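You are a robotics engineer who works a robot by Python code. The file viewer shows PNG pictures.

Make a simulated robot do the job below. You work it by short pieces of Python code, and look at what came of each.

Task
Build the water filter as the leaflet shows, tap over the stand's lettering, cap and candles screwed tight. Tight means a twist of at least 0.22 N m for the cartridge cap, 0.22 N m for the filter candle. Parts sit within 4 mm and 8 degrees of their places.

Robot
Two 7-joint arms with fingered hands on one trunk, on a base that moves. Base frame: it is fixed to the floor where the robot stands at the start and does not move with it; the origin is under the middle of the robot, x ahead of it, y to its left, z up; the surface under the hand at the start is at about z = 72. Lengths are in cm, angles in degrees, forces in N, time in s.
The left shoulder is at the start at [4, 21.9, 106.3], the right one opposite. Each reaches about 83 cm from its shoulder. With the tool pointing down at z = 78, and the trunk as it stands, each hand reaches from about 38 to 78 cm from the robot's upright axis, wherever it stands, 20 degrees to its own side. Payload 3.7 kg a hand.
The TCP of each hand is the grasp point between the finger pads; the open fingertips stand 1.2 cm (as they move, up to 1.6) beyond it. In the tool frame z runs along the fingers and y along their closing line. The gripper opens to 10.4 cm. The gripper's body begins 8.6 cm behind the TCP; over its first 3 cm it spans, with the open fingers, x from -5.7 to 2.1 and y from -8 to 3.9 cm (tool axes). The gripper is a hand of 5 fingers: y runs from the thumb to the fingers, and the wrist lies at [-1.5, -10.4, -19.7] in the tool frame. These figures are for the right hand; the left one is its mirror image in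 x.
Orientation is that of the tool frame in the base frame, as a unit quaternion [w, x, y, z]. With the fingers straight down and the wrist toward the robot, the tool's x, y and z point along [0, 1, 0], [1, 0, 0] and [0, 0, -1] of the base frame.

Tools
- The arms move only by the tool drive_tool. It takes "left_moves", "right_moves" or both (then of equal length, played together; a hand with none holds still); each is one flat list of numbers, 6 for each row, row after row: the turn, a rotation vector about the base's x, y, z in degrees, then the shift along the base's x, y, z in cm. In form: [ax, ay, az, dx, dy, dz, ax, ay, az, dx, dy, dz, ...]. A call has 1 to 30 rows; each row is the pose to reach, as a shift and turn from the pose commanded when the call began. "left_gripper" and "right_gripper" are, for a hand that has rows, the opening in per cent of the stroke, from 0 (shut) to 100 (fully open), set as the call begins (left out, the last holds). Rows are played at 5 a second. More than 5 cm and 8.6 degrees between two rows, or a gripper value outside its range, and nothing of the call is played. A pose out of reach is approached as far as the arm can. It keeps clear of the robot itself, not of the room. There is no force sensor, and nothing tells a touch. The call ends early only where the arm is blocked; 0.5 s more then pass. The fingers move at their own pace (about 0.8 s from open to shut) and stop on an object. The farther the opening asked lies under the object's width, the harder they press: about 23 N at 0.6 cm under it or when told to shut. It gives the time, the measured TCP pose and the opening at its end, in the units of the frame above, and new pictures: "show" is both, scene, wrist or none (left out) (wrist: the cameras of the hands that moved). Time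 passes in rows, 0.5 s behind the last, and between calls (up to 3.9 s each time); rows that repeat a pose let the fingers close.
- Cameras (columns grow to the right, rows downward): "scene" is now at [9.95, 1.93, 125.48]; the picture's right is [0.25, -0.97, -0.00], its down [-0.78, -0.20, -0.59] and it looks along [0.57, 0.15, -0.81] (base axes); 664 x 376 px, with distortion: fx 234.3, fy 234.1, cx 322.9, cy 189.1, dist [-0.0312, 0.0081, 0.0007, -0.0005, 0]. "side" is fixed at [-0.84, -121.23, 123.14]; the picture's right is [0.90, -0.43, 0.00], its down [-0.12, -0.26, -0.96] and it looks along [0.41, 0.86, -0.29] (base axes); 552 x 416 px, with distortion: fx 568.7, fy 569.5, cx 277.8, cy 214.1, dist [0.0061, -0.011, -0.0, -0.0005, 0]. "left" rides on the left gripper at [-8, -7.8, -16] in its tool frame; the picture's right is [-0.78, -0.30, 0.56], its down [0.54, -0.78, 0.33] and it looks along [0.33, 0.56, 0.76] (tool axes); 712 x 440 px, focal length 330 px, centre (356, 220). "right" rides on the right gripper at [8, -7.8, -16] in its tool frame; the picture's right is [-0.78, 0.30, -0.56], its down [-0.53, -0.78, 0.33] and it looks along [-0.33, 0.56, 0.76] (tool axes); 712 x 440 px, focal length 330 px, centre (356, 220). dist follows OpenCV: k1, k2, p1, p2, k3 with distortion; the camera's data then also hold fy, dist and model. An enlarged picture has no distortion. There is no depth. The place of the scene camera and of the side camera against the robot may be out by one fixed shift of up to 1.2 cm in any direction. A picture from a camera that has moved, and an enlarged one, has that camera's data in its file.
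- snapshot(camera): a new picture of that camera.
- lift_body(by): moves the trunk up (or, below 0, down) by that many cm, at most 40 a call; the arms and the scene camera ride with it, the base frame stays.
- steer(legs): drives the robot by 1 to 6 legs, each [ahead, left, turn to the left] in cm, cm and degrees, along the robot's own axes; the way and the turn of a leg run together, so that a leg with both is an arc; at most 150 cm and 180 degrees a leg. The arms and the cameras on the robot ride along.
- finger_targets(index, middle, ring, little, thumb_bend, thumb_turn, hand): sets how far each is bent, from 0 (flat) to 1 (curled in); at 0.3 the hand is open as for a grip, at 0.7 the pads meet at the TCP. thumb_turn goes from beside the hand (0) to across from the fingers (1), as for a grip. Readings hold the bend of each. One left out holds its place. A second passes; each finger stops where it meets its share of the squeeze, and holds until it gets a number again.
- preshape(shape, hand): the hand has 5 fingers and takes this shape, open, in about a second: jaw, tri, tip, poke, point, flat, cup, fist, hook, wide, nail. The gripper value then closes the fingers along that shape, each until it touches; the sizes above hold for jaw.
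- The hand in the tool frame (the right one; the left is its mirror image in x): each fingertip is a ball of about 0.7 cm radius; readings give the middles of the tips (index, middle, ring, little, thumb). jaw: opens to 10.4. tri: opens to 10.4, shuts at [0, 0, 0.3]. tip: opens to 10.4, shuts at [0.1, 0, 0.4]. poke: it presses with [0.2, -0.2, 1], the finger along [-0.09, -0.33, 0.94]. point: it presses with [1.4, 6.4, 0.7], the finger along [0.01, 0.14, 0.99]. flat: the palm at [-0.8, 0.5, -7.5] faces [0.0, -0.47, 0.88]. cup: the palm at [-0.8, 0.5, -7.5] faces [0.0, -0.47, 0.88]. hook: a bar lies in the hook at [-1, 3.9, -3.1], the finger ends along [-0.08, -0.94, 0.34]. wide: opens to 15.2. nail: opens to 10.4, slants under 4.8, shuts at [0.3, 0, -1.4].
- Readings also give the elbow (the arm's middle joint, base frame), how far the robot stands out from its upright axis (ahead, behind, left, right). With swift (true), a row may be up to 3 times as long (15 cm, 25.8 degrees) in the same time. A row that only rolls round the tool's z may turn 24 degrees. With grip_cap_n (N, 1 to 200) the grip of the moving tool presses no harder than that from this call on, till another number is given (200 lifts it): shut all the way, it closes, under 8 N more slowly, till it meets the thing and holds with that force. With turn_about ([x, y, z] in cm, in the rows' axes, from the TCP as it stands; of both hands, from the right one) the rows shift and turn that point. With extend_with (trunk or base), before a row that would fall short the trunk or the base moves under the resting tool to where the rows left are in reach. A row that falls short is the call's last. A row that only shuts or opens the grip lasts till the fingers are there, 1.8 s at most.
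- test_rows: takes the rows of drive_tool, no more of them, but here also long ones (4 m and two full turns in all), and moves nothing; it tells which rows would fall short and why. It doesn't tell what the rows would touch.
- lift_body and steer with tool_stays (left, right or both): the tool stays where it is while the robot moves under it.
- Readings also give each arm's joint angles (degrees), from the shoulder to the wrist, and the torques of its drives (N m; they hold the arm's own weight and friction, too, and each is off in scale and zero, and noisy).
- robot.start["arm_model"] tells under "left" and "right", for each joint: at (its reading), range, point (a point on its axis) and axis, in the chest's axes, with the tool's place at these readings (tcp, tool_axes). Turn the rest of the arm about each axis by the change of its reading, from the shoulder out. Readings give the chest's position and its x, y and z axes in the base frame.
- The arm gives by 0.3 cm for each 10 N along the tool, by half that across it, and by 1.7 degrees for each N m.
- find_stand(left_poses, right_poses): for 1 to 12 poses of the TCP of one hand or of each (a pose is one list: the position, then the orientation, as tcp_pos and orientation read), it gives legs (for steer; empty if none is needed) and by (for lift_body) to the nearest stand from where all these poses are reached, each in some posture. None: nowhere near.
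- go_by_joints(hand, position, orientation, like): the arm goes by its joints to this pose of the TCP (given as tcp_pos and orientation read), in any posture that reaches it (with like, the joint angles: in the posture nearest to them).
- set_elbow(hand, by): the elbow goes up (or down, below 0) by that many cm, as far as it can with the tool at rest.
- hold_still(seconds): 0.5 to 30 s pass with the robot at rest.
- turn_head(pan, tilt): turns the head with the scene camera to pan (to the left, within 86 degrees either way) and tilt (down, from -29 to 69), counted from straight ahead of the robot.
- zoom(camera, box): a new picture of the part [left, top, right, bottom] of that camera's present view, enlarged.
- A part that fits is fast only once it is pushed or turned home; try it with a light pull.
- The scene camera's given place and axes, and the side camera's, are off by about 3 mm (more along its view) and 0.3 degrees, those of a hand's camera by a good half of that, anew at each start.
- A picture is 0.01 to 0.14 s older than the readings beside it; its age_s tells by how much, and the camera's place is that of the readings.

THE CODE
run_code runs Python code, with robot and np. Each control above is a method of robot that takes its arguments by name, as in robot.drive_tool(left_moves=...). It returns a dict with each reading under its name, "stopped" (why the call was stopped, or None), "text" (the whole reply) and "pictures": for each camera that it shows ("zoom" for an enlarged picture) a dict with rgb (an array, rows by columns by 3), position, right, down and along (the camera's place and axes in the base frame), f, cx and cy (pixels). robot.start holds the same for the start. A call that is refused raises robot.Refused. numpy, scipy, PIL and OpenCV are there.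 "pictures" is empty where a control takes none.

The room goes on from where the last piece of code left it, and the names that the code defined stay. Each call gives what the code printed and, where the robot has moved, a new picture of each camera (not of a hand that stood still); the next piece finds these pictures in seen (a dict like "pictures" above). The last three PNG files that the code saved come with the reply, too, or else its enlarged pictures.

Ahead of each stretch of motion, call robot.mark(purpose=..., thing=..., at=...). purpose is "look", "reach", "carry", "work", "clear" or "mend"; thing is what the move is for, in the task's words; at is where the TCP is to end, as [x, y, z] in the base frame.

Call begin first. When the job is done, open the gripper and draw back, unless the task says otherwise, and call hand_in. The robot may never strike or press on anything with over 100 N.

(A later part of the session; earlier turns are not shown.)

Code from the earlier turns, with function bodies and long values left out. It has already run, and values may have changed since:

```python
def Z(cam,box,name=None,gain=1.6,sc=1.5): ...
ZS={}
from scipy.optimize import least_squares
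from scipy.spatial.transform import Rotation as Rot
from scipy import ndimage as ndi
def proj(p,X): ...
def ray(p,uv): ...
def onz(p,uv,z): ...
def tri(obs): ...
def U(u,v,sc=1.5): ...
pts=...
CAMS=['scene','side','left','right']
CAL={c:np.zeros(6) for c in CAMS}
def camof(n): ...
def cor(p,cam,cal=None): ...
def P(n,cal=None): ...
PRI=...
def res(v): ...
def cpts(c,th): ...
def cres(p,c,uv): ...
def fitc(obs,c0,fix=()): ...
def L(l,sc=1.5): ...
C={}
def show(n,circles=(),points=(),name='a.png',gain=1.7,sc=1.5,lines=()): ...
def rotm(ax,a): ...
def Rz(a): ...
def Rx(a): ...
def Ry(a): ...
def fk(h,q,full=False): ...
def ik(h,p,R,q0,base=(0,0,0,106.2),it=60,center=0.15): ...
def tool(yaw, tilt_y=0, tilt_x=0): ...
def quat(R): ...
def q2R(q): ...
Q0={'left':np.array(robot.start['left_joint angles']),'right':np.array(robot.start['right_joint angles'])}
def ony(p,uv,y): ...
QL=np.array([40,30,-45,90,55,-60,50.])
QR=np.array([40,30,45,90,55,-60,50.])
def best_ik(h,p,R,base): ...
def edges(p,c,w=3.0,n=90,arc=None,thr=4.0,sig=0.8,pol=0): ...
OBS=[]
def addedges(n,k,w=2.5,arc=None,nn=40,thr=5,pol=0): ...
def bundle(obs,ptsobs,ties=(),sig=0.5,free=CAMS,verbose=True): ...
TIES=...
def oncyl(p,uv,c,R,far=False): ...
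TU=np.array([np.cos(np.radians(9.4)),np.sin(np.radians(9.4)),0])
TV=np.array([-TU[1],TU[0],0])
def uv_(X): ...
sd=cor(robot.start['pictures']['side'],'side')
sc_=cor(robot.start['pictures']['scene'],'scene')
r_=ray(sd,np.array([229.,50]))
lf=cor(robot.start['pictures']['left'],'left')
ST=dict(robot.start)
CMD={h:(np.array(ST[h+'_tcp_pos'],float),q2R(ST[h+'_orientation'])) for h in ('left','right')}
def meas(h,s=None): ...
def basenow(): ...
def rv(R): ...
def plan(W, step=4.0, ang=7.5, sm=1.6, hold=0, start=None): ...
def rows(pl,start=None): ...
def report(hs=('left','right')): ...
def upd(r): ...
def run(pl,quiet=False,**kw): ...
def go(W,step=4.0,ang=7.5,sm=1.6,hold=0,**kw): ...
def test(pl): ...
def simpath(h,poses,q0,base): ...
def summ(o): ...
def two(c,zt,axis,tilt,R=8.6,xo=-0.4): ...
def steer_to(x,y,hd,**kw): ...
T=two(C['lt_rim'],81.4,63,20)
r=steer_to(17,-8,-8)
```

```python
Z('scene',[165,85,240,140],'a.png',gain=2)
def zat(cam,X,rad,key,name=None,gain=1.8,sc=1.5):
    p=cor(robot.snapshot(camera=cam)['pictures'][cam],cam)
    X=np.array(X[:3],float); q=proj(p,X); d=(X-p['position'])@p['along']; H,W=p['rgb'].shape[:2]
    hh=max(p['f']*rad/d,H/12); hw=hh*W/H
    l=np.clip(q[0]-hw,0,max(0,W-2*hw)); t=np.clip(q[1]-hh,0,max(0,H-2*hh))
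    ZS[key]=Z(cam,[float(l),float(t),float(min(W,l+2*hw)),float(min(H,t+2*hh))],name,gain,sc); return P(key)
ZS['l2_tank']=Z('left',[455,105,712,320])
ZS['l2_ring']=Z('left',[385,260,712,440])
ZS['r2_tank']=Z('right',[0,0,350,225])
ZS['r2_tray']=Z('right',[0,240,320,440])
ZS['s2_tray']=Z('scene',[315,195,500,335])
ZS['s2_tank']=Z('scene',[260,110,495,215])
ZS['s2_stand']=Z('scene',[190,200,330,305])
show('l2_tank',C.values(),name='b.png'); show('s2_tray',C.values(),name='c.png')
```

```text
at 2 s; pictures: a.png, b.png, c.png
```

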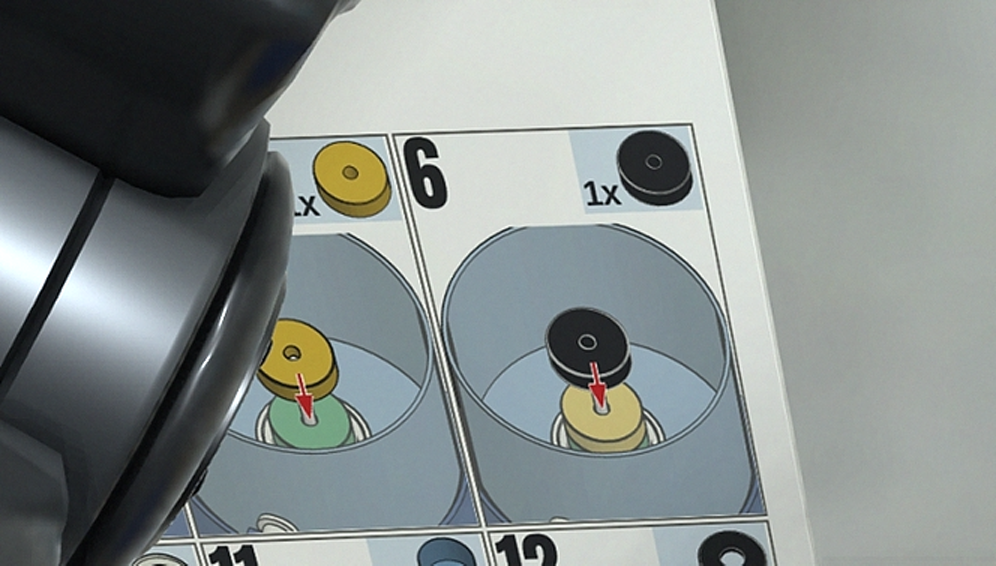

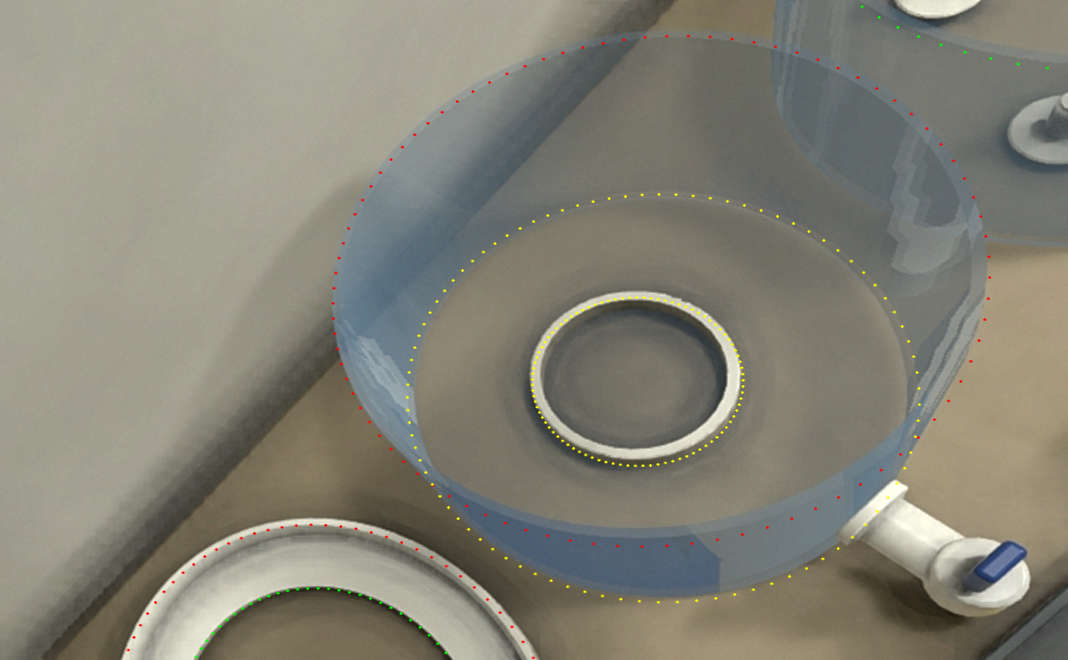

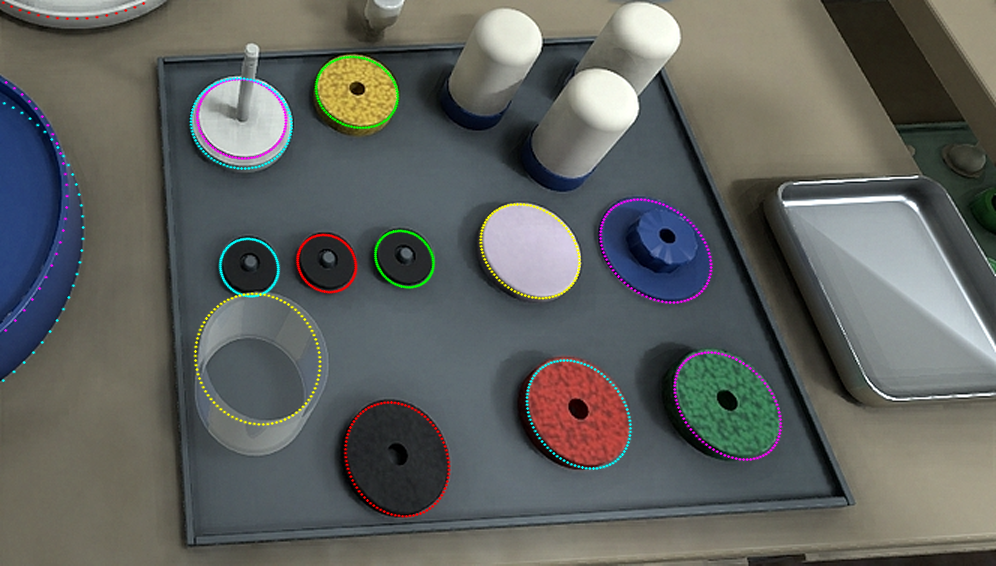

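```python
SH={}   # per-shot correction
def shot(n): return n.split('_')[0]
def P(n,cal=None,sh=None):
    cam=camof(n); c=(cal or CAL)[cam]+(sh or SH).get(shot(n),np.zeros(6))
    return cor(ZS[n],cam,{cam:c})
SPRI=np.array([.08,.08,.08,.08,.08,.08])
from scipy.sparse import lil_matrix
from scipy.optimize._numdiff import approx_derivative,group_columns
def bundle(obs,ptsobs,ties=(),sig=0.4,verbose=True,spri=SPRI):
    ks=sorted({k for n,k,e in obs}); pk=list(ptsobs)
    shs=sorted({shot(n) for n,k,e in obs if n[0]!='d'}|{shot(n) for k in pk for n,uv in ptsobs[k] if n[0]!='d'})
    X0=[tri([(P(n),uv) for n,uv in ptsobs[k]])[0] for k in pk]
    v0=np.r_[np.concatenate([CAL[c] for c in CAMS]),np.concatenate([SH.get(s,np.zeros(6)) for s in shs]),np.concatenate([C[k] for k in ks]),np.ravel(X0)]
    nc=24+6*len(shs); npnt=nc+4*len(ks)
    def un(v): return {c:v[6*i:6*i+6] for i,c in enumerate(CAMS)},{s:v[24+6*i:30+6*i] for i,s in enumerate(shs)},{k:v[nc+4*i:nc+4*i+4] for i,k in enumerate(ks)},v[npnt:].reshape(-1,3)
    def ci(n): return list(range(6*CAMS.index(camof(n)),6*CAMS.index(camof(n))+6))+(list(range(24+6*shs.index(shot(n)),30+6*shs.index(shot(n)))) if shot(n) in shs else [])
    def ki(k): return list(range(nc+4*ks.index(k),nc+4*ks.index(k)+4))
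    blocks=[]
    def f(v,rec=False):
        cal,sh,cc,X=un(v); pc={}; r=[]
        def PP(n):
            if n not in pc: pc[n]=P(n,cal,sh)
            return pc[n]
        for n,k,e in obs:
            r.append(cres(PP(n),cc[k],e)/sig*min(1,np.sqrt(8/len(e))))
            if rec: blocks.append(ci(n)+ki(k))
        for i,k in enumerate(pk):
            for n,uv in ptsobs[k]:
                r.append((proj(PP(n),X[i])-uv)/1.0)
                if rec: blocks.append(ci(n)+list(range(npnt+3*i,npnt+3*i+3)))
        for a,b,idx,s_ in ties:
            r.append((cc[a][idx]-cc[b][idx])/s_)
            if rec: blocks.append(ki(a)+ki(b))
        r=[np.sign(x)*np.sqrt(2*(np.sqrt(1+x*x)-1)) for x in r]
        for i,c in enumerate(CAMS):
            r.append(cal[c]/PRI[c])
            if rec: blocks.append(list(range(6*i,6*i+6)))
        for i,s in enumerate(shs):
            r.append(sh[s]/spri)
            if rec: blocks.append(list(range(24+6*i,30+6*i)))
        return r if rec else np.concatenate(r)
    rr=f(v0,True); S=lil_matrix((sum(map(len,rr)),len(v0))); o=0
    for r_,b in zip(rr,blocks):
        for j in b: S[o:o+len(r_),j]=1
        o+=len(r_)
    S=S.tocsr(); g=group_columns(S)
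    s=least_squares(f,v0,jac=lambda v:approx_derivative(f,v,method='2-point',abs_step=1e-4,sparsity=(S,g)).toarray(),max_nfev=10)
    cal,sh,cc,X=un(s.x); CAL.update(cal); SH.update(sh); C.update({k:v.copy() for k,v in cc.items()})
    if verbose:
        for c in CAMS: print(c,CAL[c])
        for c in shs: print(' shot',c,SH[c])
        for k in ks: print(k,C[k],' '.join('%s:%.1f'%(n,np.sqrt(np.mean(cres(P(n),C[k],e)**2))) for n,kk,e in obs if kk==k))
    return dict(zip(pk,X))
def locate(n,k,w0=8,pol=0,arc=None,thr=5,nn=60,add=True,c=None):
    # find a known circle in a picture, allowing a shift
    p=P(n); c=np.array(C[k] if c is None else c,float)
    im=ndi.gaussian_filter(p['rgb'].astype(float),(0.9,0.9,0)); gy,gx=np.gradient(im,axis=(0,1))
    th=np.linspace(0,2*np.pi,120,endpoint=False) if arc is None else np.radians(np.linspace(*arc,80))
    a=proj(p,cpts(c,th)); c2=c.copy(); c2[3]+=.05; t=proj(p,cpts(c,th+1e-3))-a; t/=np.linalg.norm(t,axis=1,keepdims=True); nr=np.stack([t[:,1],-t[:,0]],1)
    nr*=np.sign(((proj(p,cpts(c2,th))-a)*nr).sum(1))[:,None]; H,W=im.shape[:2]; best=(-1,)
    for du in np.arange(-w0,w0+.1,1):
        for dv in np.arange(-w0,w0+.1,1):
            q=np.floor(a+[du,dv]).astype(int); ok=(q[:,0]>=0)&(q[:,0]<W)&(q[:,1]>=0)&(q[:,1]<H); q=q[ok]
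            g=gx[q[:,1],q[:,0]]*nr[ok,:1]+gy[q[:,1],q[:,0]]*nr[ok,1:]
            m=np.linalg.norm(g,axis=1)
            if pol: m=m*(np.sign(g.sum(1))==pol)
            sc=np.sqrt(m).sum()
            if sc>best[0]: best=(sc,du,dv)
    p2=dict(p); p2['cx']+=best[1]; p2['cy']+=best[2]
    e=edges(p2,c,w=2.5,n=nn,arc=arc,thr=thr,pol=pol)
    if len(e)<6: print(n,k,'not found'); return e
    cf,_=fitc([(p,e)],c,fix=(2,) if len(e)>.6*nn and arc is None else (2,3)); e=e[np.abs(cres(p,cf,e))<0.8]
    if add: OBS.append((n,k,e))
    print(n,k,len(e),'shift',best[1:],'d',cf-c); return e
for n,ks in {'l2_tank':['lt_seat'],'l2_ring':['ring_top','stem_base'],'r2_tank':['lt_seat'],'r2_tray':['capfl','green','red'],'s2_tray':['green','red','black','yellow','w1','w2','w3','capfl','stem_base'],'s2_tank':['lt_seat','ring_top','ut_rim','lt_rim'],'s2_stand':['stand_rim']}.items():
    for k in ks: locate(n,k,w0=7 if n[0]!='s' else 2,pol=-1 if k in('lt_seat','ring_top','stem_base') else 0)
PT=bundle(OBS,pts,TIES)
```

```text
l2_tank lt_seat 60 shift (np.float64(-1.0), np.float64(-4.0)) d [ 0.26 -0.13  0.    0.  ]
l2_ring ring_top 52 shift (np.float64(0.0), np.float64(-6.0)) d [ 0.27 -0.16  0.    0.01]
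l2_ring stem_base 28 shift (np.float64(-3.0), np.float64(-7.0)) d [ 0.29 -0.12  0.    0.  ]
r2_tank lt_seat 60 shift (np.float64(-1.0), np.float64(-2.0)) d [0.08 0.11 0.   0.  ]
r2_tray capfl 52 shift (np.float64(-1.0), np.float64(-1.0)) d [ 0.08  0.08  0.   -0.02]
r2_tray green 42 shift (np.float64(0.0), np.float64(-3.0)) d [ 0.13  0.06  0.   -0.01]
r2_tray red 25 shift (np.float64(0.0), np.float64(-4.0)) d [0.12 0.07 0.   0.  ]
s2_tray green 58 shift (np.float64(0.0), np.float64(-2.0)) d [ 0.17 -0.04  0.   -0.01]
s2_tray red 60 shift (np.float64(0.0), np.float64(-2.0)) d [ 0.16 -0.04  0.   -0.01]
s2_tray black 52 shift (np.float64(0.0), np.float64(-2.0)) d [ 0.15 -0.04  0.    0.01]
s2_tray yellow 60 shift (np.float64(0.0), np.float64(-2.0)) d [ 0.17 -0.03  0.   -0.01]
s2_tray w1 46 shift (np.float64(0.0), np.float64(-2.0)) d [ 0.19 -0.04  0.   -0.02]
s2_tray w2 50 shift (np.float64(0.0), np.float64(-2.0)) d [ 0.21 -0.06  0.   -0.03]
s2_tray w3 50 shift (np.float64(1.0), np.float64(-2.0)) d [ 0.19 -0.06  0.   -0.02]
s2_tray capfl 53 shift (np.float64(0.0), np.float64(-2.0)) d [ 0.15 -0.04  0.   -0.02]
s2_tray stem_base 59 shift (np.float64(0.0), np.float64(-2.0)) d [ 0.17 -0.04  0.   -0.  ]
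s2_tank lt_seat 60 shift (np.float64(0.0), np.float64(-1.0)) d [ 0.17 -0.03  0.   -0.  ]
s2_tank ring_top 57 shift (np.float64(1.0), np.float64(-1.0)) d [ 0.14 -0.03  0.    0.  ]
s2_tank ut_rim 37 shift (np.float64(0.0), np.float64(-1.0)) d [ 0.12 -0.03  0.    0.01]
s2_tank lt_rim 19 shift (np.float64(0.0), np.float64(-1.0)) d [ 0.15 -0.03  0.    0.  ]
s2_stand stand_rim 58 shift (np.float64(1.0), np.float64(-2.0)) d [0.18 0.01 0.   0.02]
scene [-0.65 -0.08  0.2   0.19 -0.32  0.05]
side [-0.18 -0.47  0.45 -0.05 -0.14 -0.19]
left [-0.17 -0.09  0.43  0.02  0.04 -0.04]
right [ 0.16  0.31 -0.14  0.03  0.15 -0.2 ]
 shot l [-0.02 -0.08  0.08  0.04 -0.   -0.01]
 shot l2 [-0.03  0.05 -0.01 -0.04  0.01 -0.  ]
 shot r [-0.02  0.05  0.01  0.04 -0.02 -0.01]
 shot r2 [ 0.06  0.04 -0.03 -0.04  0.05 -0.03]
 shot s [ 0.   -0.06  0.01 -0.01 -0.02  0.01]
 shot s2 [-0.01  0.06 -0.01  0.03 -0.   -0.01]
black [ 36.8  -17.45  74.23   2.53] r_trayB:0.5 s_tray:0.3 d_tray:0.4 s2_tray:0.3
capfl [ 49.6  -32.88  73.02   3.01] r_trayB:0.4 s_tray:0.4 d_tray:0.5 r2_tray:0.5 s2_tray:0.3
dish [36.21 31.44 74.36  9.22] s_left:0.4 d_left:0.1
green [ 41.2  -34.29  74.23   2.53] r_trayB:0.3 s_tray:0.2 d_tray:0.4 r2_tray:0.3 s2_tray:0.3
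lid [40.9  53.86 72.69  9.33] s_left:0.3 d_left:0.8
lt_rim [ 75.1  -15.36  84.54   8.8 ] d_tanks:0.2 s_tank:0.1 r_tank:0.3 s2_tank:0.2
lt_seat [ 75.07 -15.37  73.58   3.59] l_tank:0.1 r_tank:0.2 s_tank:0.2 d_tanks:0.4 l2_tank:0.2 r2_tank:0.1 s2_tank:0.1
red [ 39.92 -26.67  74.23   2.53] r_trayB:0.3 s_tray:0.3 d_tray:0.3 r2_tray:0.3 s2_tray:0.3
ring_top [70.15  3.97 74.4   9.45] l_ring:0.2 s_stand:0.1 d_tray:0.4 l2_ring:0.3 s2_tank:0.2
stand_rim [45.71 10.1  77.    9.48] l_stand:0.4 s_stand:0.2 d_left:0.3 s2_stand:0.3
stem_base [54.67 -8.65 73.86  3.11] r_trayA:0.1 l_ring:0.1 s_tray:0.2 d_tray:0.2 l2_ring:0.1 s2_tray:0.2
ut_rim [ 76.34 -34.86  84.25   8.8 ] d_tanks:0.2 s_tank2:0.1 r_tank:0.2 s2_tank:0.2
w1 [45.67 -9.66 73.8   1.62] r_trayA:0.4 d_tray:0.3 s_tray:0.1 s2_tray:0.4
w2 [ 46.4  -13.99  73.8    1.62] r_trayA:0.3 d_tray:0.2 s_tray:0.3 s2_tray:0.7
w3 [ 47.15 -18.34  73.81   1.61] r_trayA:0.5 d_tray:0.3 s_tray:0.6 s2_tray:0.5
yellow [ 57.43 -15.73  74.22   2.54] r_trayA:0.2 s_tray:0.1 d_tray:0.3 s2_tray:0.1
at 2 s; pictures: none, as the robot has not moved
```

```python
p0,R0_=meas('right',robot.start)
def tool_on_x(p,uv,x,T):
    o=T[1].T@(p['position']-T[0]); d=T[1].T@ray(p,uv); return o+d*(x-o[0])/d[0]
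d=P('d_hand'); s_=((p0-d['position'])@d['along'])/d['f']/2
print('cm per px',s_)
for nm,uv,x in [('th tip',(445,757),0),('th dip',(465,694),0),('th mcp',(487,590),0),('th base',(515,490),0),('li mcp',(722,515),-4.5),('li pip',(770,610),-4.5),('li dip',(797,660),-4.4),('li tip',(803,692),-4.3),('ix mcp',(675,520),1.2),('ix pip',(717,622),.9),('ix dip',(742,688),.7),('ix tip',(745,728),.6),('heel',(500,440),-3.5),('flange',(455,335),-1.5),('flange L',(365,375),-1.5),('flange R',(535,280),-1.5),('palm L',(415,420),-1.5),('back',(645,410),-2.5),('knuckle',(738,490),-3.5)]:
    print(nm,tool_on_x(d,U(*uv,2),x,(p0,R0_)))
rp=P('r_tank'); 
full=cor(robot.start['pictures']['right'],'right'); ZS['r_full']=robot.start['pictures']['right']; ZS['l_full']=robot.start['pictures']['left']
for h,n in (('right','r_full'),('left','l_full')):
    pp,RR=meas(h,robot.start); print(h,'cam in tool',RR.T@(P(n)['position']-pp),RR.T@(ZS[n]['position']-pp))
    show(n,points=[pp+RR@np.array(f) for f in robot.start[h+'_fingertips']]+[pp],name='a.png' if h=='right' else 'b.png',gain=2.5)
```

```text
cm per px 0.034571222329295236
th tip [ 0.   -5.97  0.04]
th dip [ 0.   -5.21 -2.06]
th mcp [ 0.   -4.36 -5.51]
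th base [ 0.   -3.31 -8.78]
li mcp [-4.5   2.17 -8.21]
li pip [-4.5   3.97 -4.97]
li dip [-4.4   5.06 -3.2 ]
li tip [-4.3   5.36 -2.07]
ix mcp [ 1.2   3.11 -7.32]
ix pip [ 0.9   4.61 -3.72]
ix dip [ 0.7   5.51 -1.34]
ix tip [0.6  5.6  0.08]
heel [ -3.5   -5.2  -10.82]
flange [ -1.5   -5.91 -13.97]
flange L [ -1.5   -8.97 -12.81]
flange R [ -1.5   -3.13 -15.64]
palm L [ -1.5   -7.32 -11.35]
back [ -2.5    0.3  -11.49]
knuckle [-3.5   3.23 -8.86]
right cam in tool [  7.76  -8.06 -16.25] [  8.02  -7.75 -16.19]
left cam in tool [ -7.74  -7.58 -15.72] [ -7.97  -8.05 -15.95]
at 2 s; pictures: a.png, b.png
```

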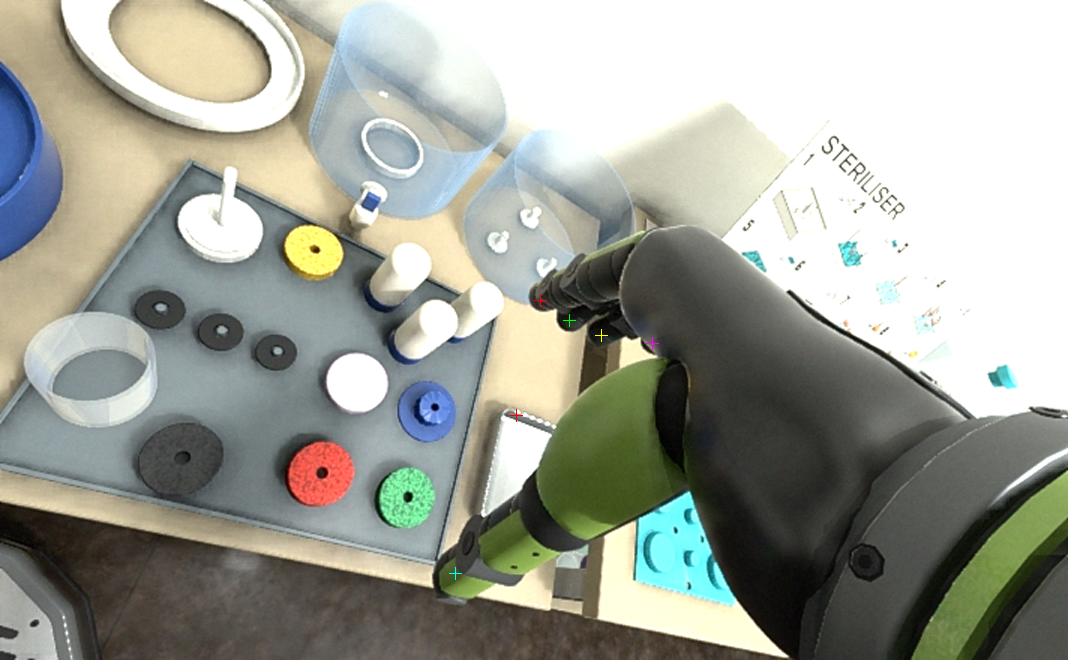

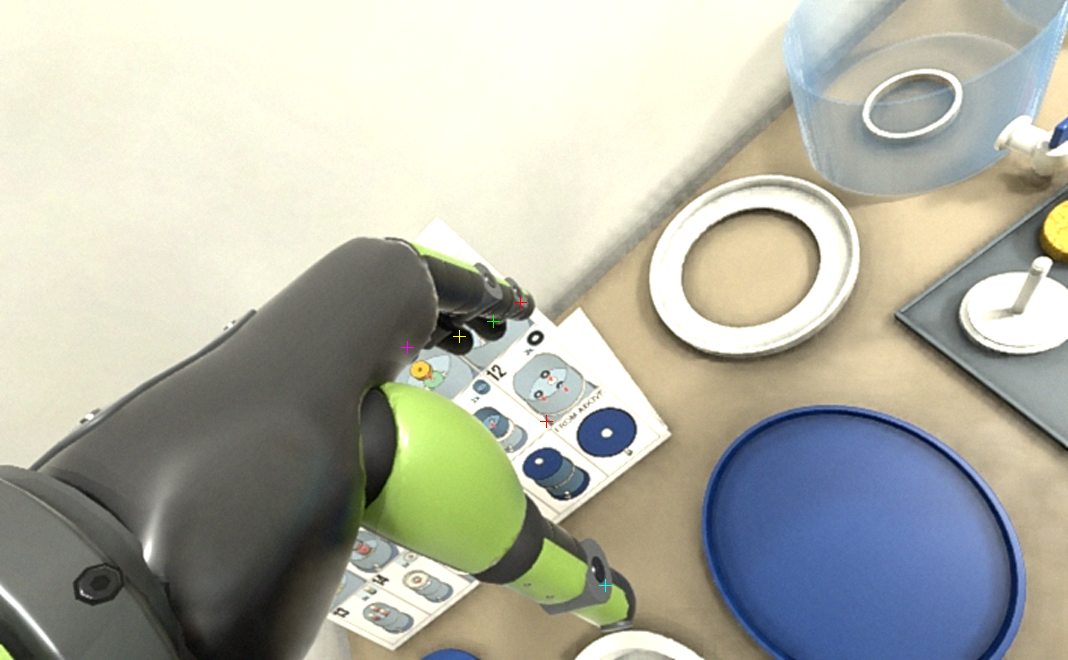

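```python
def handmodel(h,w=10.4):
    # rough spheres (x,y,z,r) in the tool frame for an opening w
    k=w/10.4; yt=w/2+0.7; S=[]
    def chain(pts_,rs):
        for (a,b),(ra,rb) in zip(zip(pts_,pts_[1:]),zip(rs,rs[1:])):
            for t in (0,.33,.67,1): S.append(np.r_[np.array(a)*(1-t)+np.array(b)*t,ra*(1-t)+rb*t])
    chain([(0,-3.3,-8.8),(0,-2.9-1.5*k,-5.4),(0,-1.8-3.4*k,-1.9),(0,-yt,.25)],[1.5,1.25,1.0,.75])
    for x0,x1,ym,zm,zt in [(1.2,.6,3.1,-7.3,.4),(-.8,-1.1,3.1,-7.8,.4),(-2.7,-2.75,2.8,-8,0),(-4.6,-4.25,2.2,-8.2,-1.5)]:
        chain([(x0,ym,zm),((x0+x1)/2,3.3+1.5*k,zm+(zt-zm)*.5),(x1,2.0+3.6*k,zt-1.3),(x1,yt,zt)],[1.15,1.0,.85,.72])
    for x in (0.2,-1.7,-3.7):
        chain([(x,2,-8.4),(x,-1.5,-10),(x if x>-3 else -3.4,-4.8,-11)],[1.6,1.9,2.2])
    for a in np.radians(np.arange(0,360,30)):
        for c,r in (((-1.5,-5.9,-14),2.5),((-1.5,-7.5,-16),2.7)):
            S.append(np.r_[np.array(c)+r*(np.cos(a)*np.array([1,0,0])+np.sin(a)*np.array([0,.8,-.6])),1.0])
    S.append([-1.5,-10.4,-19.7,4.5]); S.append([8,-7.8,-16,1.8])
    S=np.array(S)
    if h=='left': S[:,0]*=-1
    return S
def world(h,pose,w):
    S=handmodel(h,w); return pose[0]+S[:,:3]@pose[1].T,S[:,3]
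def d_wall(X,r,c,z0,z1,R=8.65,t=0.15):
    rho=np.linalg.norm(X[:,:2]-np.array(c[:2]),axis=1); dz=np.maximum(0,np.maximum(X[:,2]-z1,z0-X[:,2]))
    return (np.hypot(np.maximum(np.abs(rho-R)-t,0),dz)-r).min()
def d_cyl(X,r,c,z0,z1,R):
    rho=np.linalg.norm(X[:,:2]-np.array(c[:2]),axis=1); dz=np.maximum(0,np.maximum(X[:,2]-z1,z0-X[:,2]))
    return (np.hypot(np.maximum(rho-R,0),dz)-r).min()
def rimpose(h,c,z,a,tilt,R=8.65,xo=0.6,tx=0):
    u=np.array([np.cos(np.radians(a)),np.sin(np.radians(a)),0]); s=1 if h=='left' else -1
    Rt=tool(a+180,s*tilt,tx); xd=tool(a+180)[:,0]
    return np.array([c[0],c[1],z])+R*u-s*xo*xd,Rt
LT=C['lt_rim'].copy(); UT=C['ut_rim'].copy(); ZT=72.33
G={'left':rimpose('left',LT,81.3,77,18),'right':rimpose('right',LT,81.3,-115,18)}
up=lambda T,dz:(T[0]+np.array([0,0,dz]),T[1])
pl=plan({h:[up(G[h],12),up(G[h],5.5)+(2.5,)] for h in G},ang=8)
print(len(pl['left']))
for h in G:
    print(h,G[h][0],summ(simpath(h,pl[h]+[G[h]],ST[h+'_joint angles'],basenow())))
    print('  max u',max((world(h,T,w)[0]@TU+world(h,T,w)[1]).max() for T,w in zip(pl[h]+[G[h]],np.r_[np.linspace(10.4,3.6,4),[3.6]*40])))
    for dz in (5.5,3,1.5,0):
        X,r_=world(h,up(G[h],dz),3.6); print('  dz',dz,'lower',round(d_wall(X,r_,LT,72,LT[2]),2),'upper',round(d_wall(X,r_,UT,72,UT[2]),2))
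test(pl)
```

```text
17
left [76.46 -6.8  81.3 ] err 0.00 margin 17 elbow 74..101 v 15..21 z>97
  max u 78.4809537741232
  dz 5.5 lower 2.11 upper 15.48
  dz 3 lower 1.4 upper 14.9
  dz 1.5 lower 1.22 upper 14.58
  dz 0 lower 0.95 upper 14.32
right [ 70.9  -22.94  81.3 ] err 2.92 margin 0 elbow 94..126 v -60..-55 z>116
  max u 71.59715670441481
  dz 5.5 lower 2.11 upper 2.85
  dz 3 lower 1.4 upper 2.02
  dz 1.5 lower 1.22 upper 2.02
  dz 0 lower 0.95 upper 2.02
right hand would fall short: row 16, 17 (row 16: joint 1, 2 at its end (1 is at the shoulder); short by 2.0 cm and 0.0 degrees; another posture of the arm reaches the last pose; with extend_with the robot looks for a place from which the rows are in reach)
left fingertips at the last pose, as now bent (base frame): [[74.3, -12.0, 86.4], [75.9, -12.5, 86.9], [77.3, -12.9, 87.8], [78.2, -12.8, 90.0], [77.5, -0.7, 86.7]]
right fingertips at the last pose, as now bent (base frame): [[72.6, -17.1, 86.5], [74.2, -17.8, 86.9], [75.5, -18.4, 87.8], [76.2, -18.9, 90.1], [68.2, -28.0, 86.8]]
at 2 s; pictures: scene, side
```

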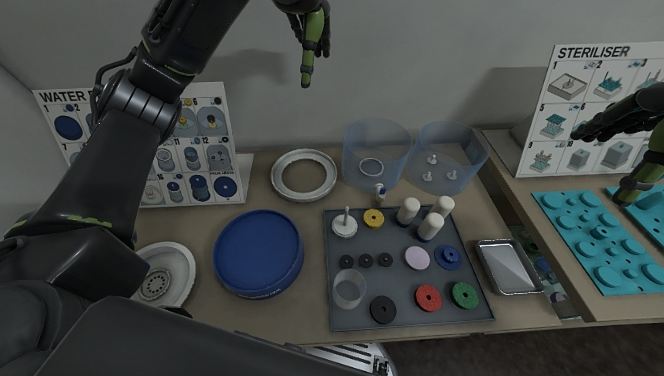

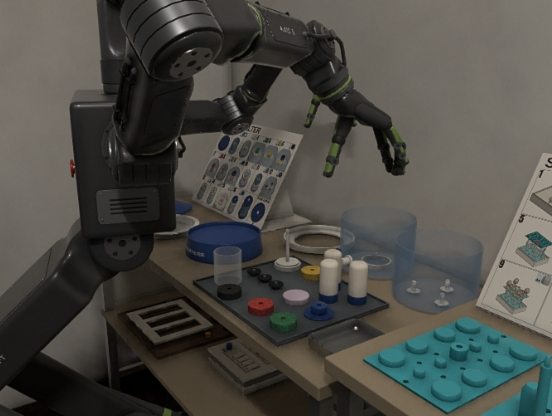

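```python
def fkw(h,q,base=None):
    b=base or basenow(); p,R,pt,ax=fk(h,q,True); Rb=Rz(b[2]); o=np.array([b[0],b[1],b[3]])
    return Rb@p+o,Rb@R,Rb@pt[3]+o,Rb@pt[5]+o
Tpre=up(G['right'],13)
for q0 in (QR,QL,Q0['left'],np.array([30,40,0,90,60,-30,0.])):
    q,e,m,el=ik('right',*Tpre,q0,basenow()); print(q.round(),round(e,2),round(m),el)
qT=best_ik('right',*Tpre,basenow())[0]
qa=np.array(ST['right_joint angles'])
for t in np.linspace(0,1,9):
    p,R,el,wr=fkw('right',qa+(qT-qa)*t); X,r_=world('right',(p,R),10.4)
    print(round(t,2),p.round(),'z axis',R[:,2],'el',el.round(),'wr',wr.round(),'min z',round((X[:,2]-r_).min(),1),'max u',round((X@TU+r_).max(),1))
```

```text
[ 75.  30. -55.  93.  74. -77. -23.] 0.0 38 [ 43.36 -48.6  100.3 ]
[ 81.  33. -64.  93.  79. -71. -22.] 0.0 44 [ 42.94 -49.8  102.86]
[ 81.  33. -63.  93.  79. -72. -22.] 0.0 43 [ 42.96 -49.74 102.71]
[ 79.  32. -61.  93.  78. -73. -22.] 0.0 42 [ 43.06 -49.5  102.12]
0.0 [ 52. -41. 103.] z axis [-0.  0. -1.] el [ 17. -56. 125.] wr [ 42. -41. 123.] min z 101.8 max u 51.4
0.12 [ 53. -47. 103.] z axis [ 0.07  0.06 -1.  ] el [ 14. -59. 119.] wr [ 41. -48. 122.] min z 101.8 max u 50.9
0.25 [ 54. -50. 101.] z axis [ 0.11  0.13 -0.98] el [ 13. -61. 113.] wr [ 41. -53. 120.] min z 99.8 max u 51.2
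0.38 [ 55. -51.  98.] z axis [ 0.13  0.19 -0.97] el [ 15. -62. 107.] wr [ 43. -55. 116.] min z 96.7 max u 53.1
0.5 [ 59. -48.  95.] z axis [ 0.12  0.22 -0.97] el [ 20. -62. 102.] wr [ 46. -55. 113.] min z 93.6 max u 56.5
0.62 [ 62. -44.  93.] z axis [ 0.11  0.21 -0.97] el [ 25. -60.  99.] wr [ 51. -52. 111.] min z 91.4 max u 61.4
0.75 [ 66. -37.  93.] z axis [ 0.11  0.15 -0.98] el [ 32. -58.  98.] wr [ 56. -47. 110.] min z 90.6 max u 66.7
0.88 [ 69. -30.  93.] z axis [ 0.17  0.03 -0.99] el [ 38. -54. 100.] wr [ 60. -39. 111.] min z 91.3 max u 70.7
1.0 [ 71. -23.  94.] z axis [ 0.28 -0.13 -0.95] el [ 43. -50. 103.] wr [ 62. -30. 114.] min z 93.0 max u 73.2
at 2 s; pictures: none, as the robot has not moved
```

```python
def byjoints(h,T,like):
    r=robot.go_by_joints(hand=h,position=[float(x) for x in T[0]],orientation=[float(x) for x in quat(T[1])],like=[float(x) for x in like]); upd(r); CMD[h]=(T[0].copy(),T[1].copy()); report([h]); return r
robot.mark(purpose='reach',thing='lower tank',at=[float(x) for x in G['right'][0]])
byjoints('right',Tpre,qT)
CMD['left']=meas('left')
pl=plan({'left':[up(G['left'],12),up(G['left'],5.5)+(2.5,)],'right':[up(G['right'],9),up(G['right'],5.5)+(2.5,)]},ang=8)
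t=robot.test_rows(**rows(pl))['text']; print(t)
if 'short' not in t:
    run(pl,left_gripper=36,right_gripper=36)
    print(ST['left_fingertips'],ST['right_fingertips'])
```

```text
t 6.2 stopped None base [ 17.31  -8.01  -8.02 106.21]
  right tcp [ 71.07 -22.91  94.15] err [ 0.17  0.03 -0.15] rot err [-0.07  0.34  0.07] w 10.36 q [80, 33, -62, 93, 78, -73, -22] elb [43, -50, 103]
every row is in reach
left fingertips at the last pose, as now bent (base frame): [[74.7, -12.4, 86.5], [76.2, -12.8, 87.0], [77.7, -13.3, 87.9], [78.6, -13.2, 90.1], [77.8, -1.1, 86.8]]
right fingertips at the last pose, as now bent (base frame): [[72.9, -17.5, 86.3], [74.5, -18.1, 86.8], [75.8, -18.7, 87.7], [76.5, -19.3, 89.9], [68.5, -28.3, 86.6]]
t 10.9 stopped None base [ 17.27  -7.91  -8.03 106.41]
  left tcp [76.47 -6.83 87.09] err [ 0.01 -0.03  0.29] rot err [ 0.14  0.14 -0.24] w 3.61 q [68, 27, -50, 75, 85, -78, -63] elb [53, 22, 97]
  right tcp [ 70.85 -22.92  86.73] err [-0.05  0.02 -0.07] rot err [-0.04 -0.03  0.08] w 3.79 q [72, 34, -64, 95, 72, -65, -23] elb [42, -50, 99]
[[-0.63, 2.57, 0.43], [1.11, 2.55, 0.39], [2.7, 2.57, -0.01], [4.17, 2.86, -1.23], [0.07, -2.62, 0.28]] [[0.6, 2.57, 0.39], [-1.08, 2.59, 0.43], [-2.72, 2.65, -0.01], [-4.23, 2.78, -1.15], [0.0, -2.62, 0.25]]
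at 11 s; pictures: scene, right, left, side
```

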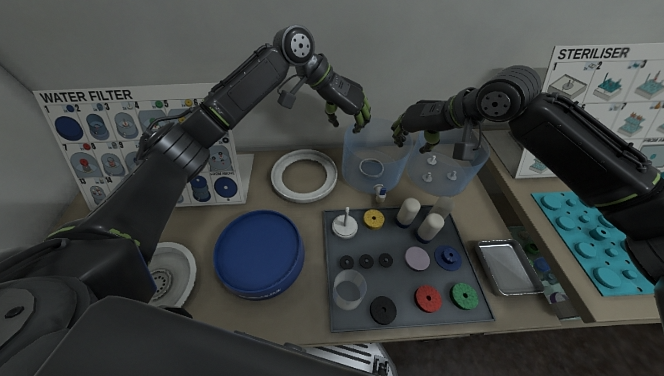

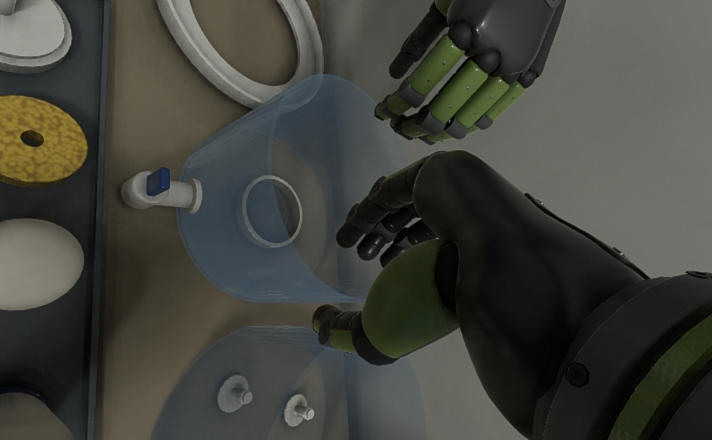

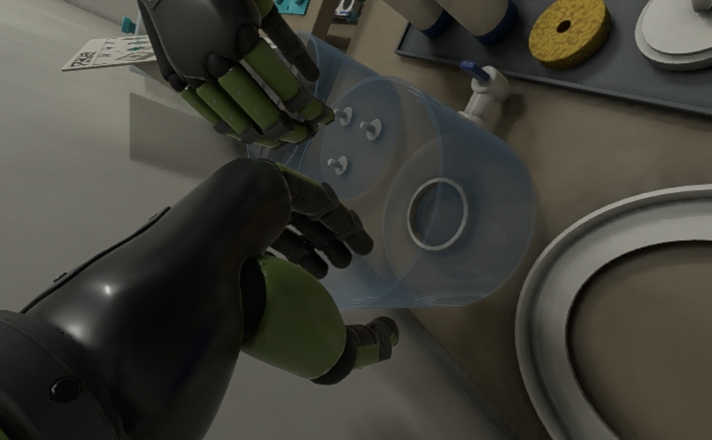

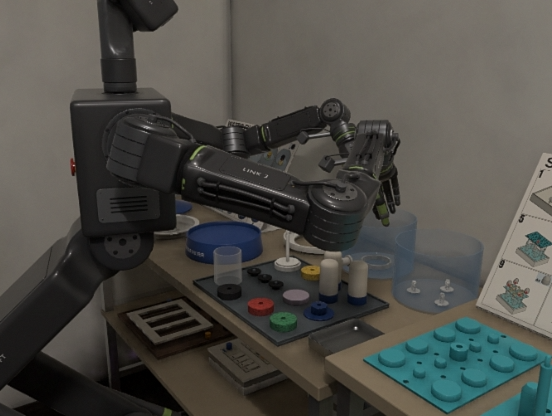

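```python
ZS['r3_a']=Z('right',[0,60,400,320]); ZS['l3_a']=Z('left',[310,0,712,260]); ZS['l3_b']=Z('left',[400,170,712,440]); ZS['r3_b']=Z('right',[130,280,400,440])
locate('r3_a','lt_seat',pol=-1);locate('r3_a','yellow');locate('l3_a','lt_seat',pol=-1);locate('l3_a','yellow');locate('l3_b','ring_top',pol=-1)
show('r3_a',C.values(),name='a.png'); show('l3_a',C.values(),name='b.png')
Z('scene',[260,20,520,190],'c.png',gain=2.4,sc=1.7)
```

```text
r3_a lt_seat 59 shift (np.float64(1.0), np.float64(3.0)) d [ 0.06 -0.18  0.   -0.01]
r3_a yellow 39 shift (np.float64(2.0), np.float64(5.0)) d [ 0.1  -0.17  0.   -0.01]
l3_a lt_seat 60 shift (np.float64(-1.0), np.float64(-3.0)) d [-0.07 -0.18  0.    0.01]
l3_a yellow 28 shift (np.float64(0.0), np.float64(-3.0)) d [-0.14 -0.12  0.    0.  ]
l3_b ring_top 22 shift (np.float64(-1.0), np.float64(-3.0)) d [-0.03 -0.12  0.    0.  ]
at 11 s; pictures: a.png, b.png, c.png
```

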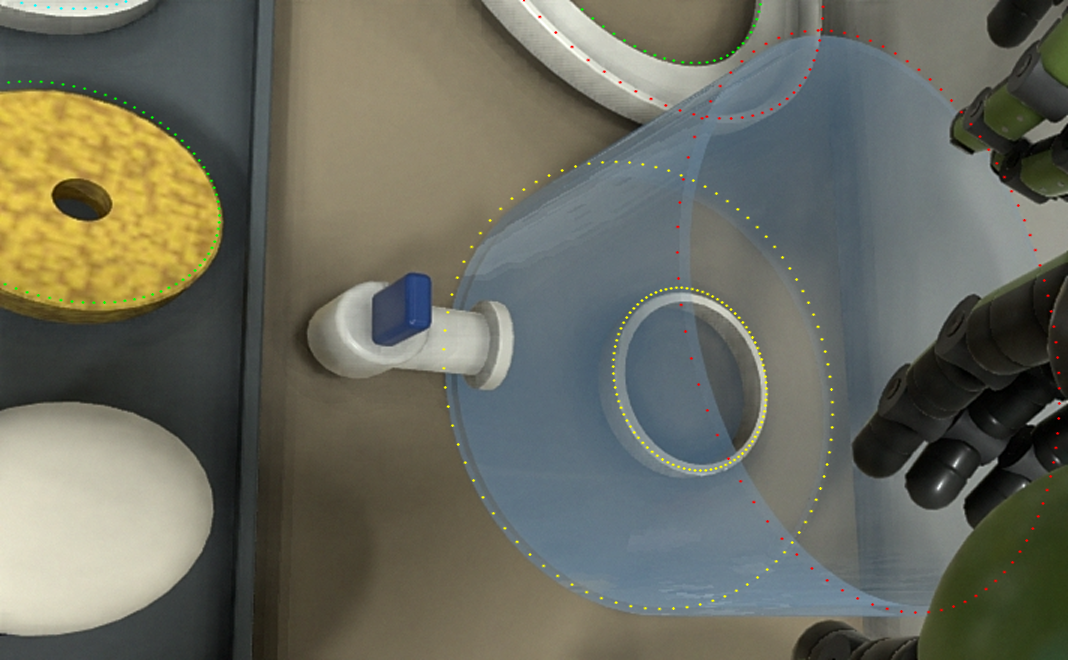

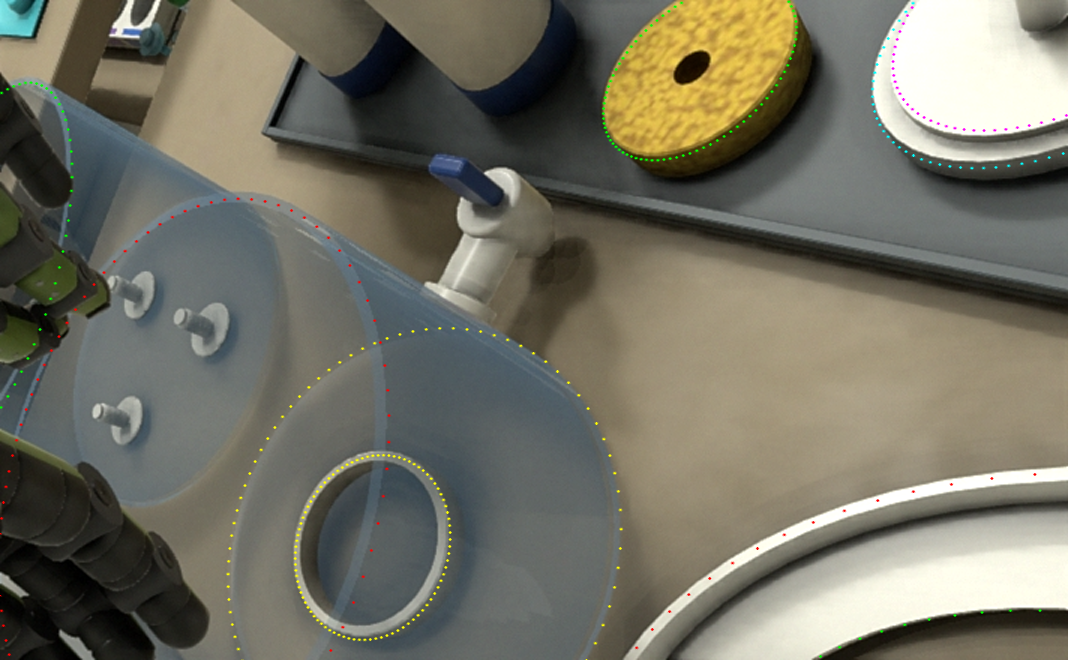

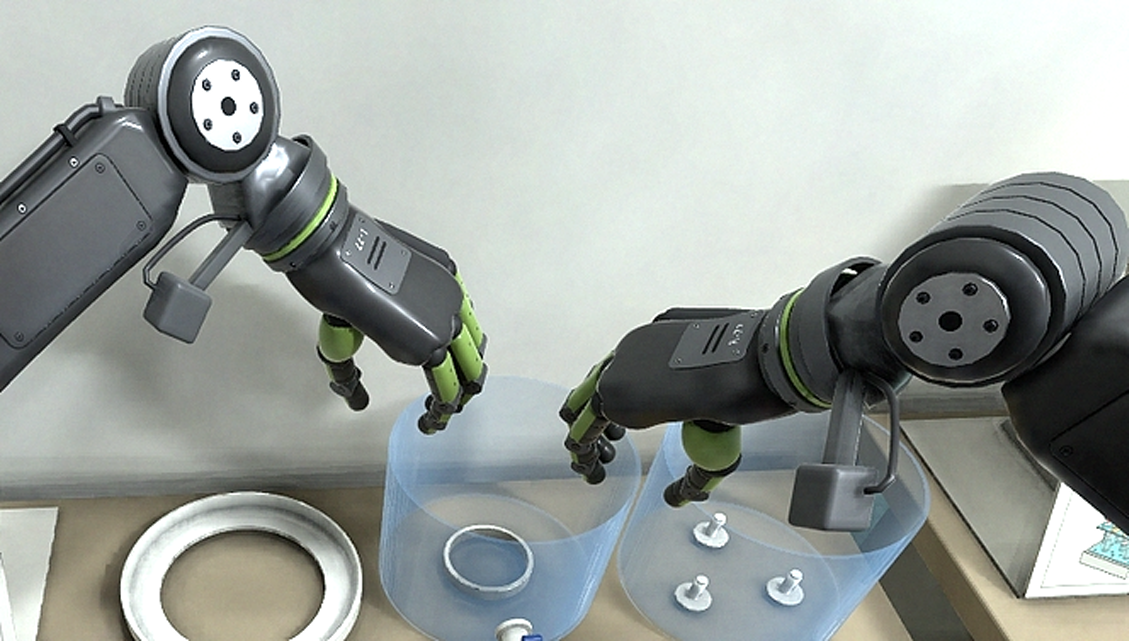

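```python
PT=bundle(OBS,pts,TIES,verbose=False)
for c in CAMS: print(c,CAL[c])
for k in ('lt_rim','lt_seat','stand_rim','stem_base','yellow'): print(k,C[k])
LT=C['lt_rim'].copy(); UT=C['ut_rim'].copy()
CMD['left']=(CMD['left'][0]+np.array([0,0,.2]),CMD['left'][1])
G={'left':rimpose('left',LT,81.3,77,18),'right':rimpose('right',LT,81.3,-115,18)}
go({h:[G[h]] for h in G},step=2.0)
def grip(hs,v,n=1,**kw):
    r=robot.drive_tool(**{h+'_moves':[0.]*(6*n) for h in hs},**{h+'_gripper':v for h in hs},**kw); upd(r); report(hs)
    for h in hs: print('  tips',ST[h+'_fingertips'])
    return r
grip(['left','right'],0);
```

```text
scene [-0.63 -0.11  0.22  0.2  -0.3   0.06]
side [-0.2  -0.5   0.54 -0.04 -0.12 -0.19]
left [-0.17 -0.08  0.45  0.01  0.07 -0.08]
right [ 0.17  0.26 -0.17  0.04  0.15 -0.19]
lt_rim [ 75.08 -15.38  84.59   8.79]
lt_seat [ 75.05 -15.4   73.64   3.59]
stand_rim [45.73 10.06 77.05  9.47]
stem_base [54.67 -8.68 73.91  3.11]
yellow [ 57.44 -15.75  74.27   2.54]
t 12.4 stopped None base [ 17.34  -8.    -8.03 106.12]
  left tcp [76.51 -6.83 81.21] err [ 0.06 -0.01 -0.09] rot err [ 0.14  0.14 -0.24] w 3.61 q [64, 28, -53, 74, 85, -72, -67] elb [52, 22, 95]
  right tcp [ 70.89 -22.99  81.28] err [ 0.01 -0.02 -0.02] rot err [-0.04 -0.03  0.08] w 3.79 q [66, 34, -66, 94, 68, -60, -25] elb [41, -50, 96]
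t 14.9 stopped None base [ 17.37  -8.    -8.02 106.12]
  left tcp [76.5  -6.91 81.35] err [ 0.05 -0.09  0.05] rot err [ 0.19  0.02 -0.69] w 0.01 q [64, 27, -53, 74, 85, -72, -67] elb [52, 23, 94]
  right tcp [ 70.97 -22.89  81.31] err [0.09 0.08 0.01] rot err [-0.08 -0.12  0.22] w 0.0 q [66, 34, -66, 94, 68, -60, -25] elb [41, -49, 96]
  tips [[-0.67, 0.64, 0.42], [1.02, 0.62, 0.32], [2.7, 0.89, 0.04], [4.15, 1.09, -1.23], [-0.1, -0.6, 0.36]]
  tips [[1.12, 0.47, 0.31], [-1.15, 0.37, 0.4], [-2.74, 0.79, 0.05], [-4.19, 1.09, -1.2], [0.25, -0.66, 0.25]]
at 15 s; pictures: scene, right, left, side
```

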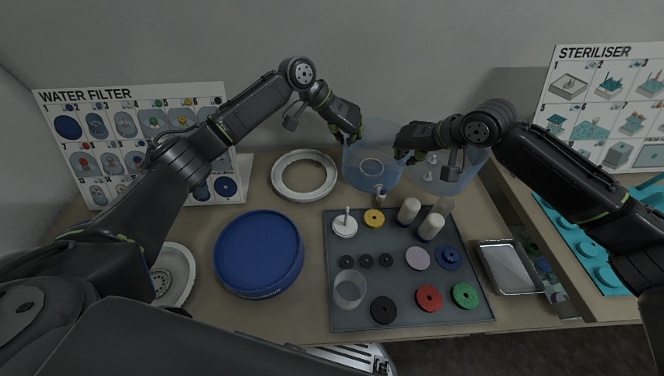

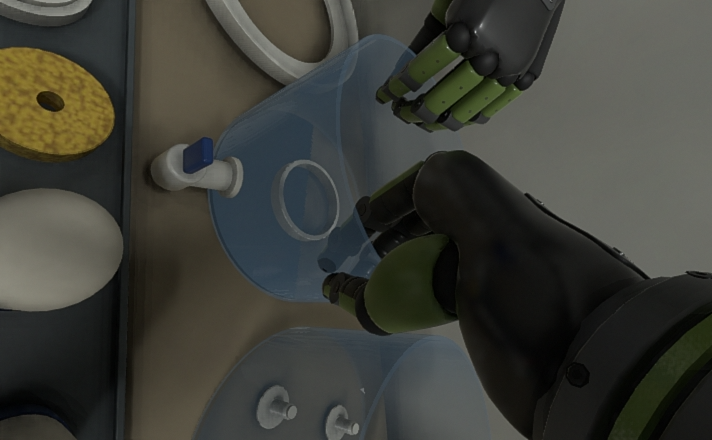

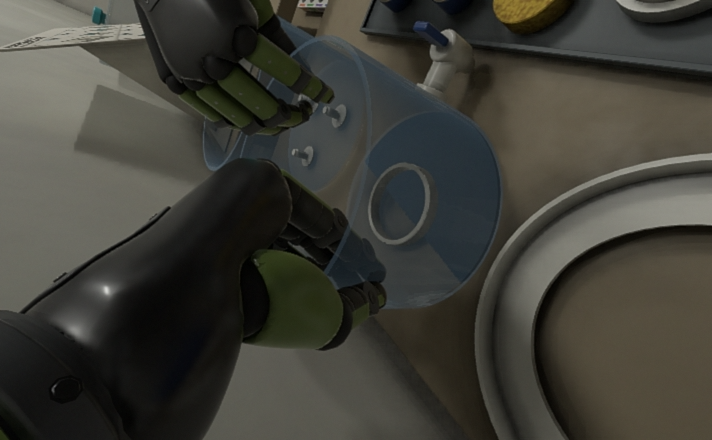

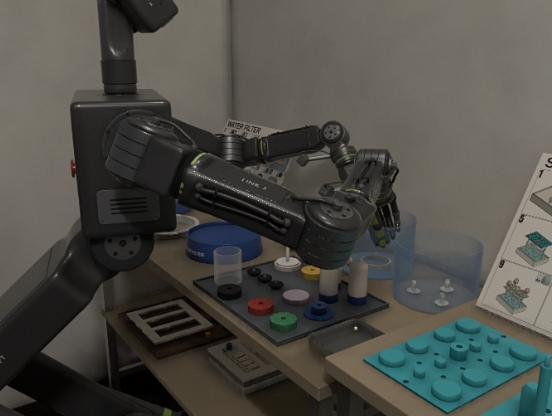

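```python
ZS['r4_a']=Z('right',[250,140,510,340]); ZS['l4_a']=Z('left',[260,150,520,350])
for h,n,nm in (('right','r4_a','a.png'),('left','l4_a','b.png')):
    pp,RR=meas(h); show(n,[C['lt_rim'],C['lt_seat']],points=[pp+RR@np.array(f) for f in ST[h+'_fingertips']],name=nm,gain=3.2)
print(ST['right_bend'],ST['left_bend'],ST['right_joint torques'],ST['left_joint torques'])
TQ0={h:np.array(ST[h+'_joint torques']) for h in CMD}
```

```text
[0.7, 0.71, 0.7, 0.69, 0.7, 1.0] [0.7, 0.7, 0.69, 0.69, 0.71, 1.0] [15.94, 3.72, 6.0, 1.24, -0.29, 0.23, 0.07] [16.64, 2.95, 6.28, 1.69, -0.21, 0.69, 0.14]
at 15 s; pictures: a.png, b.png
```

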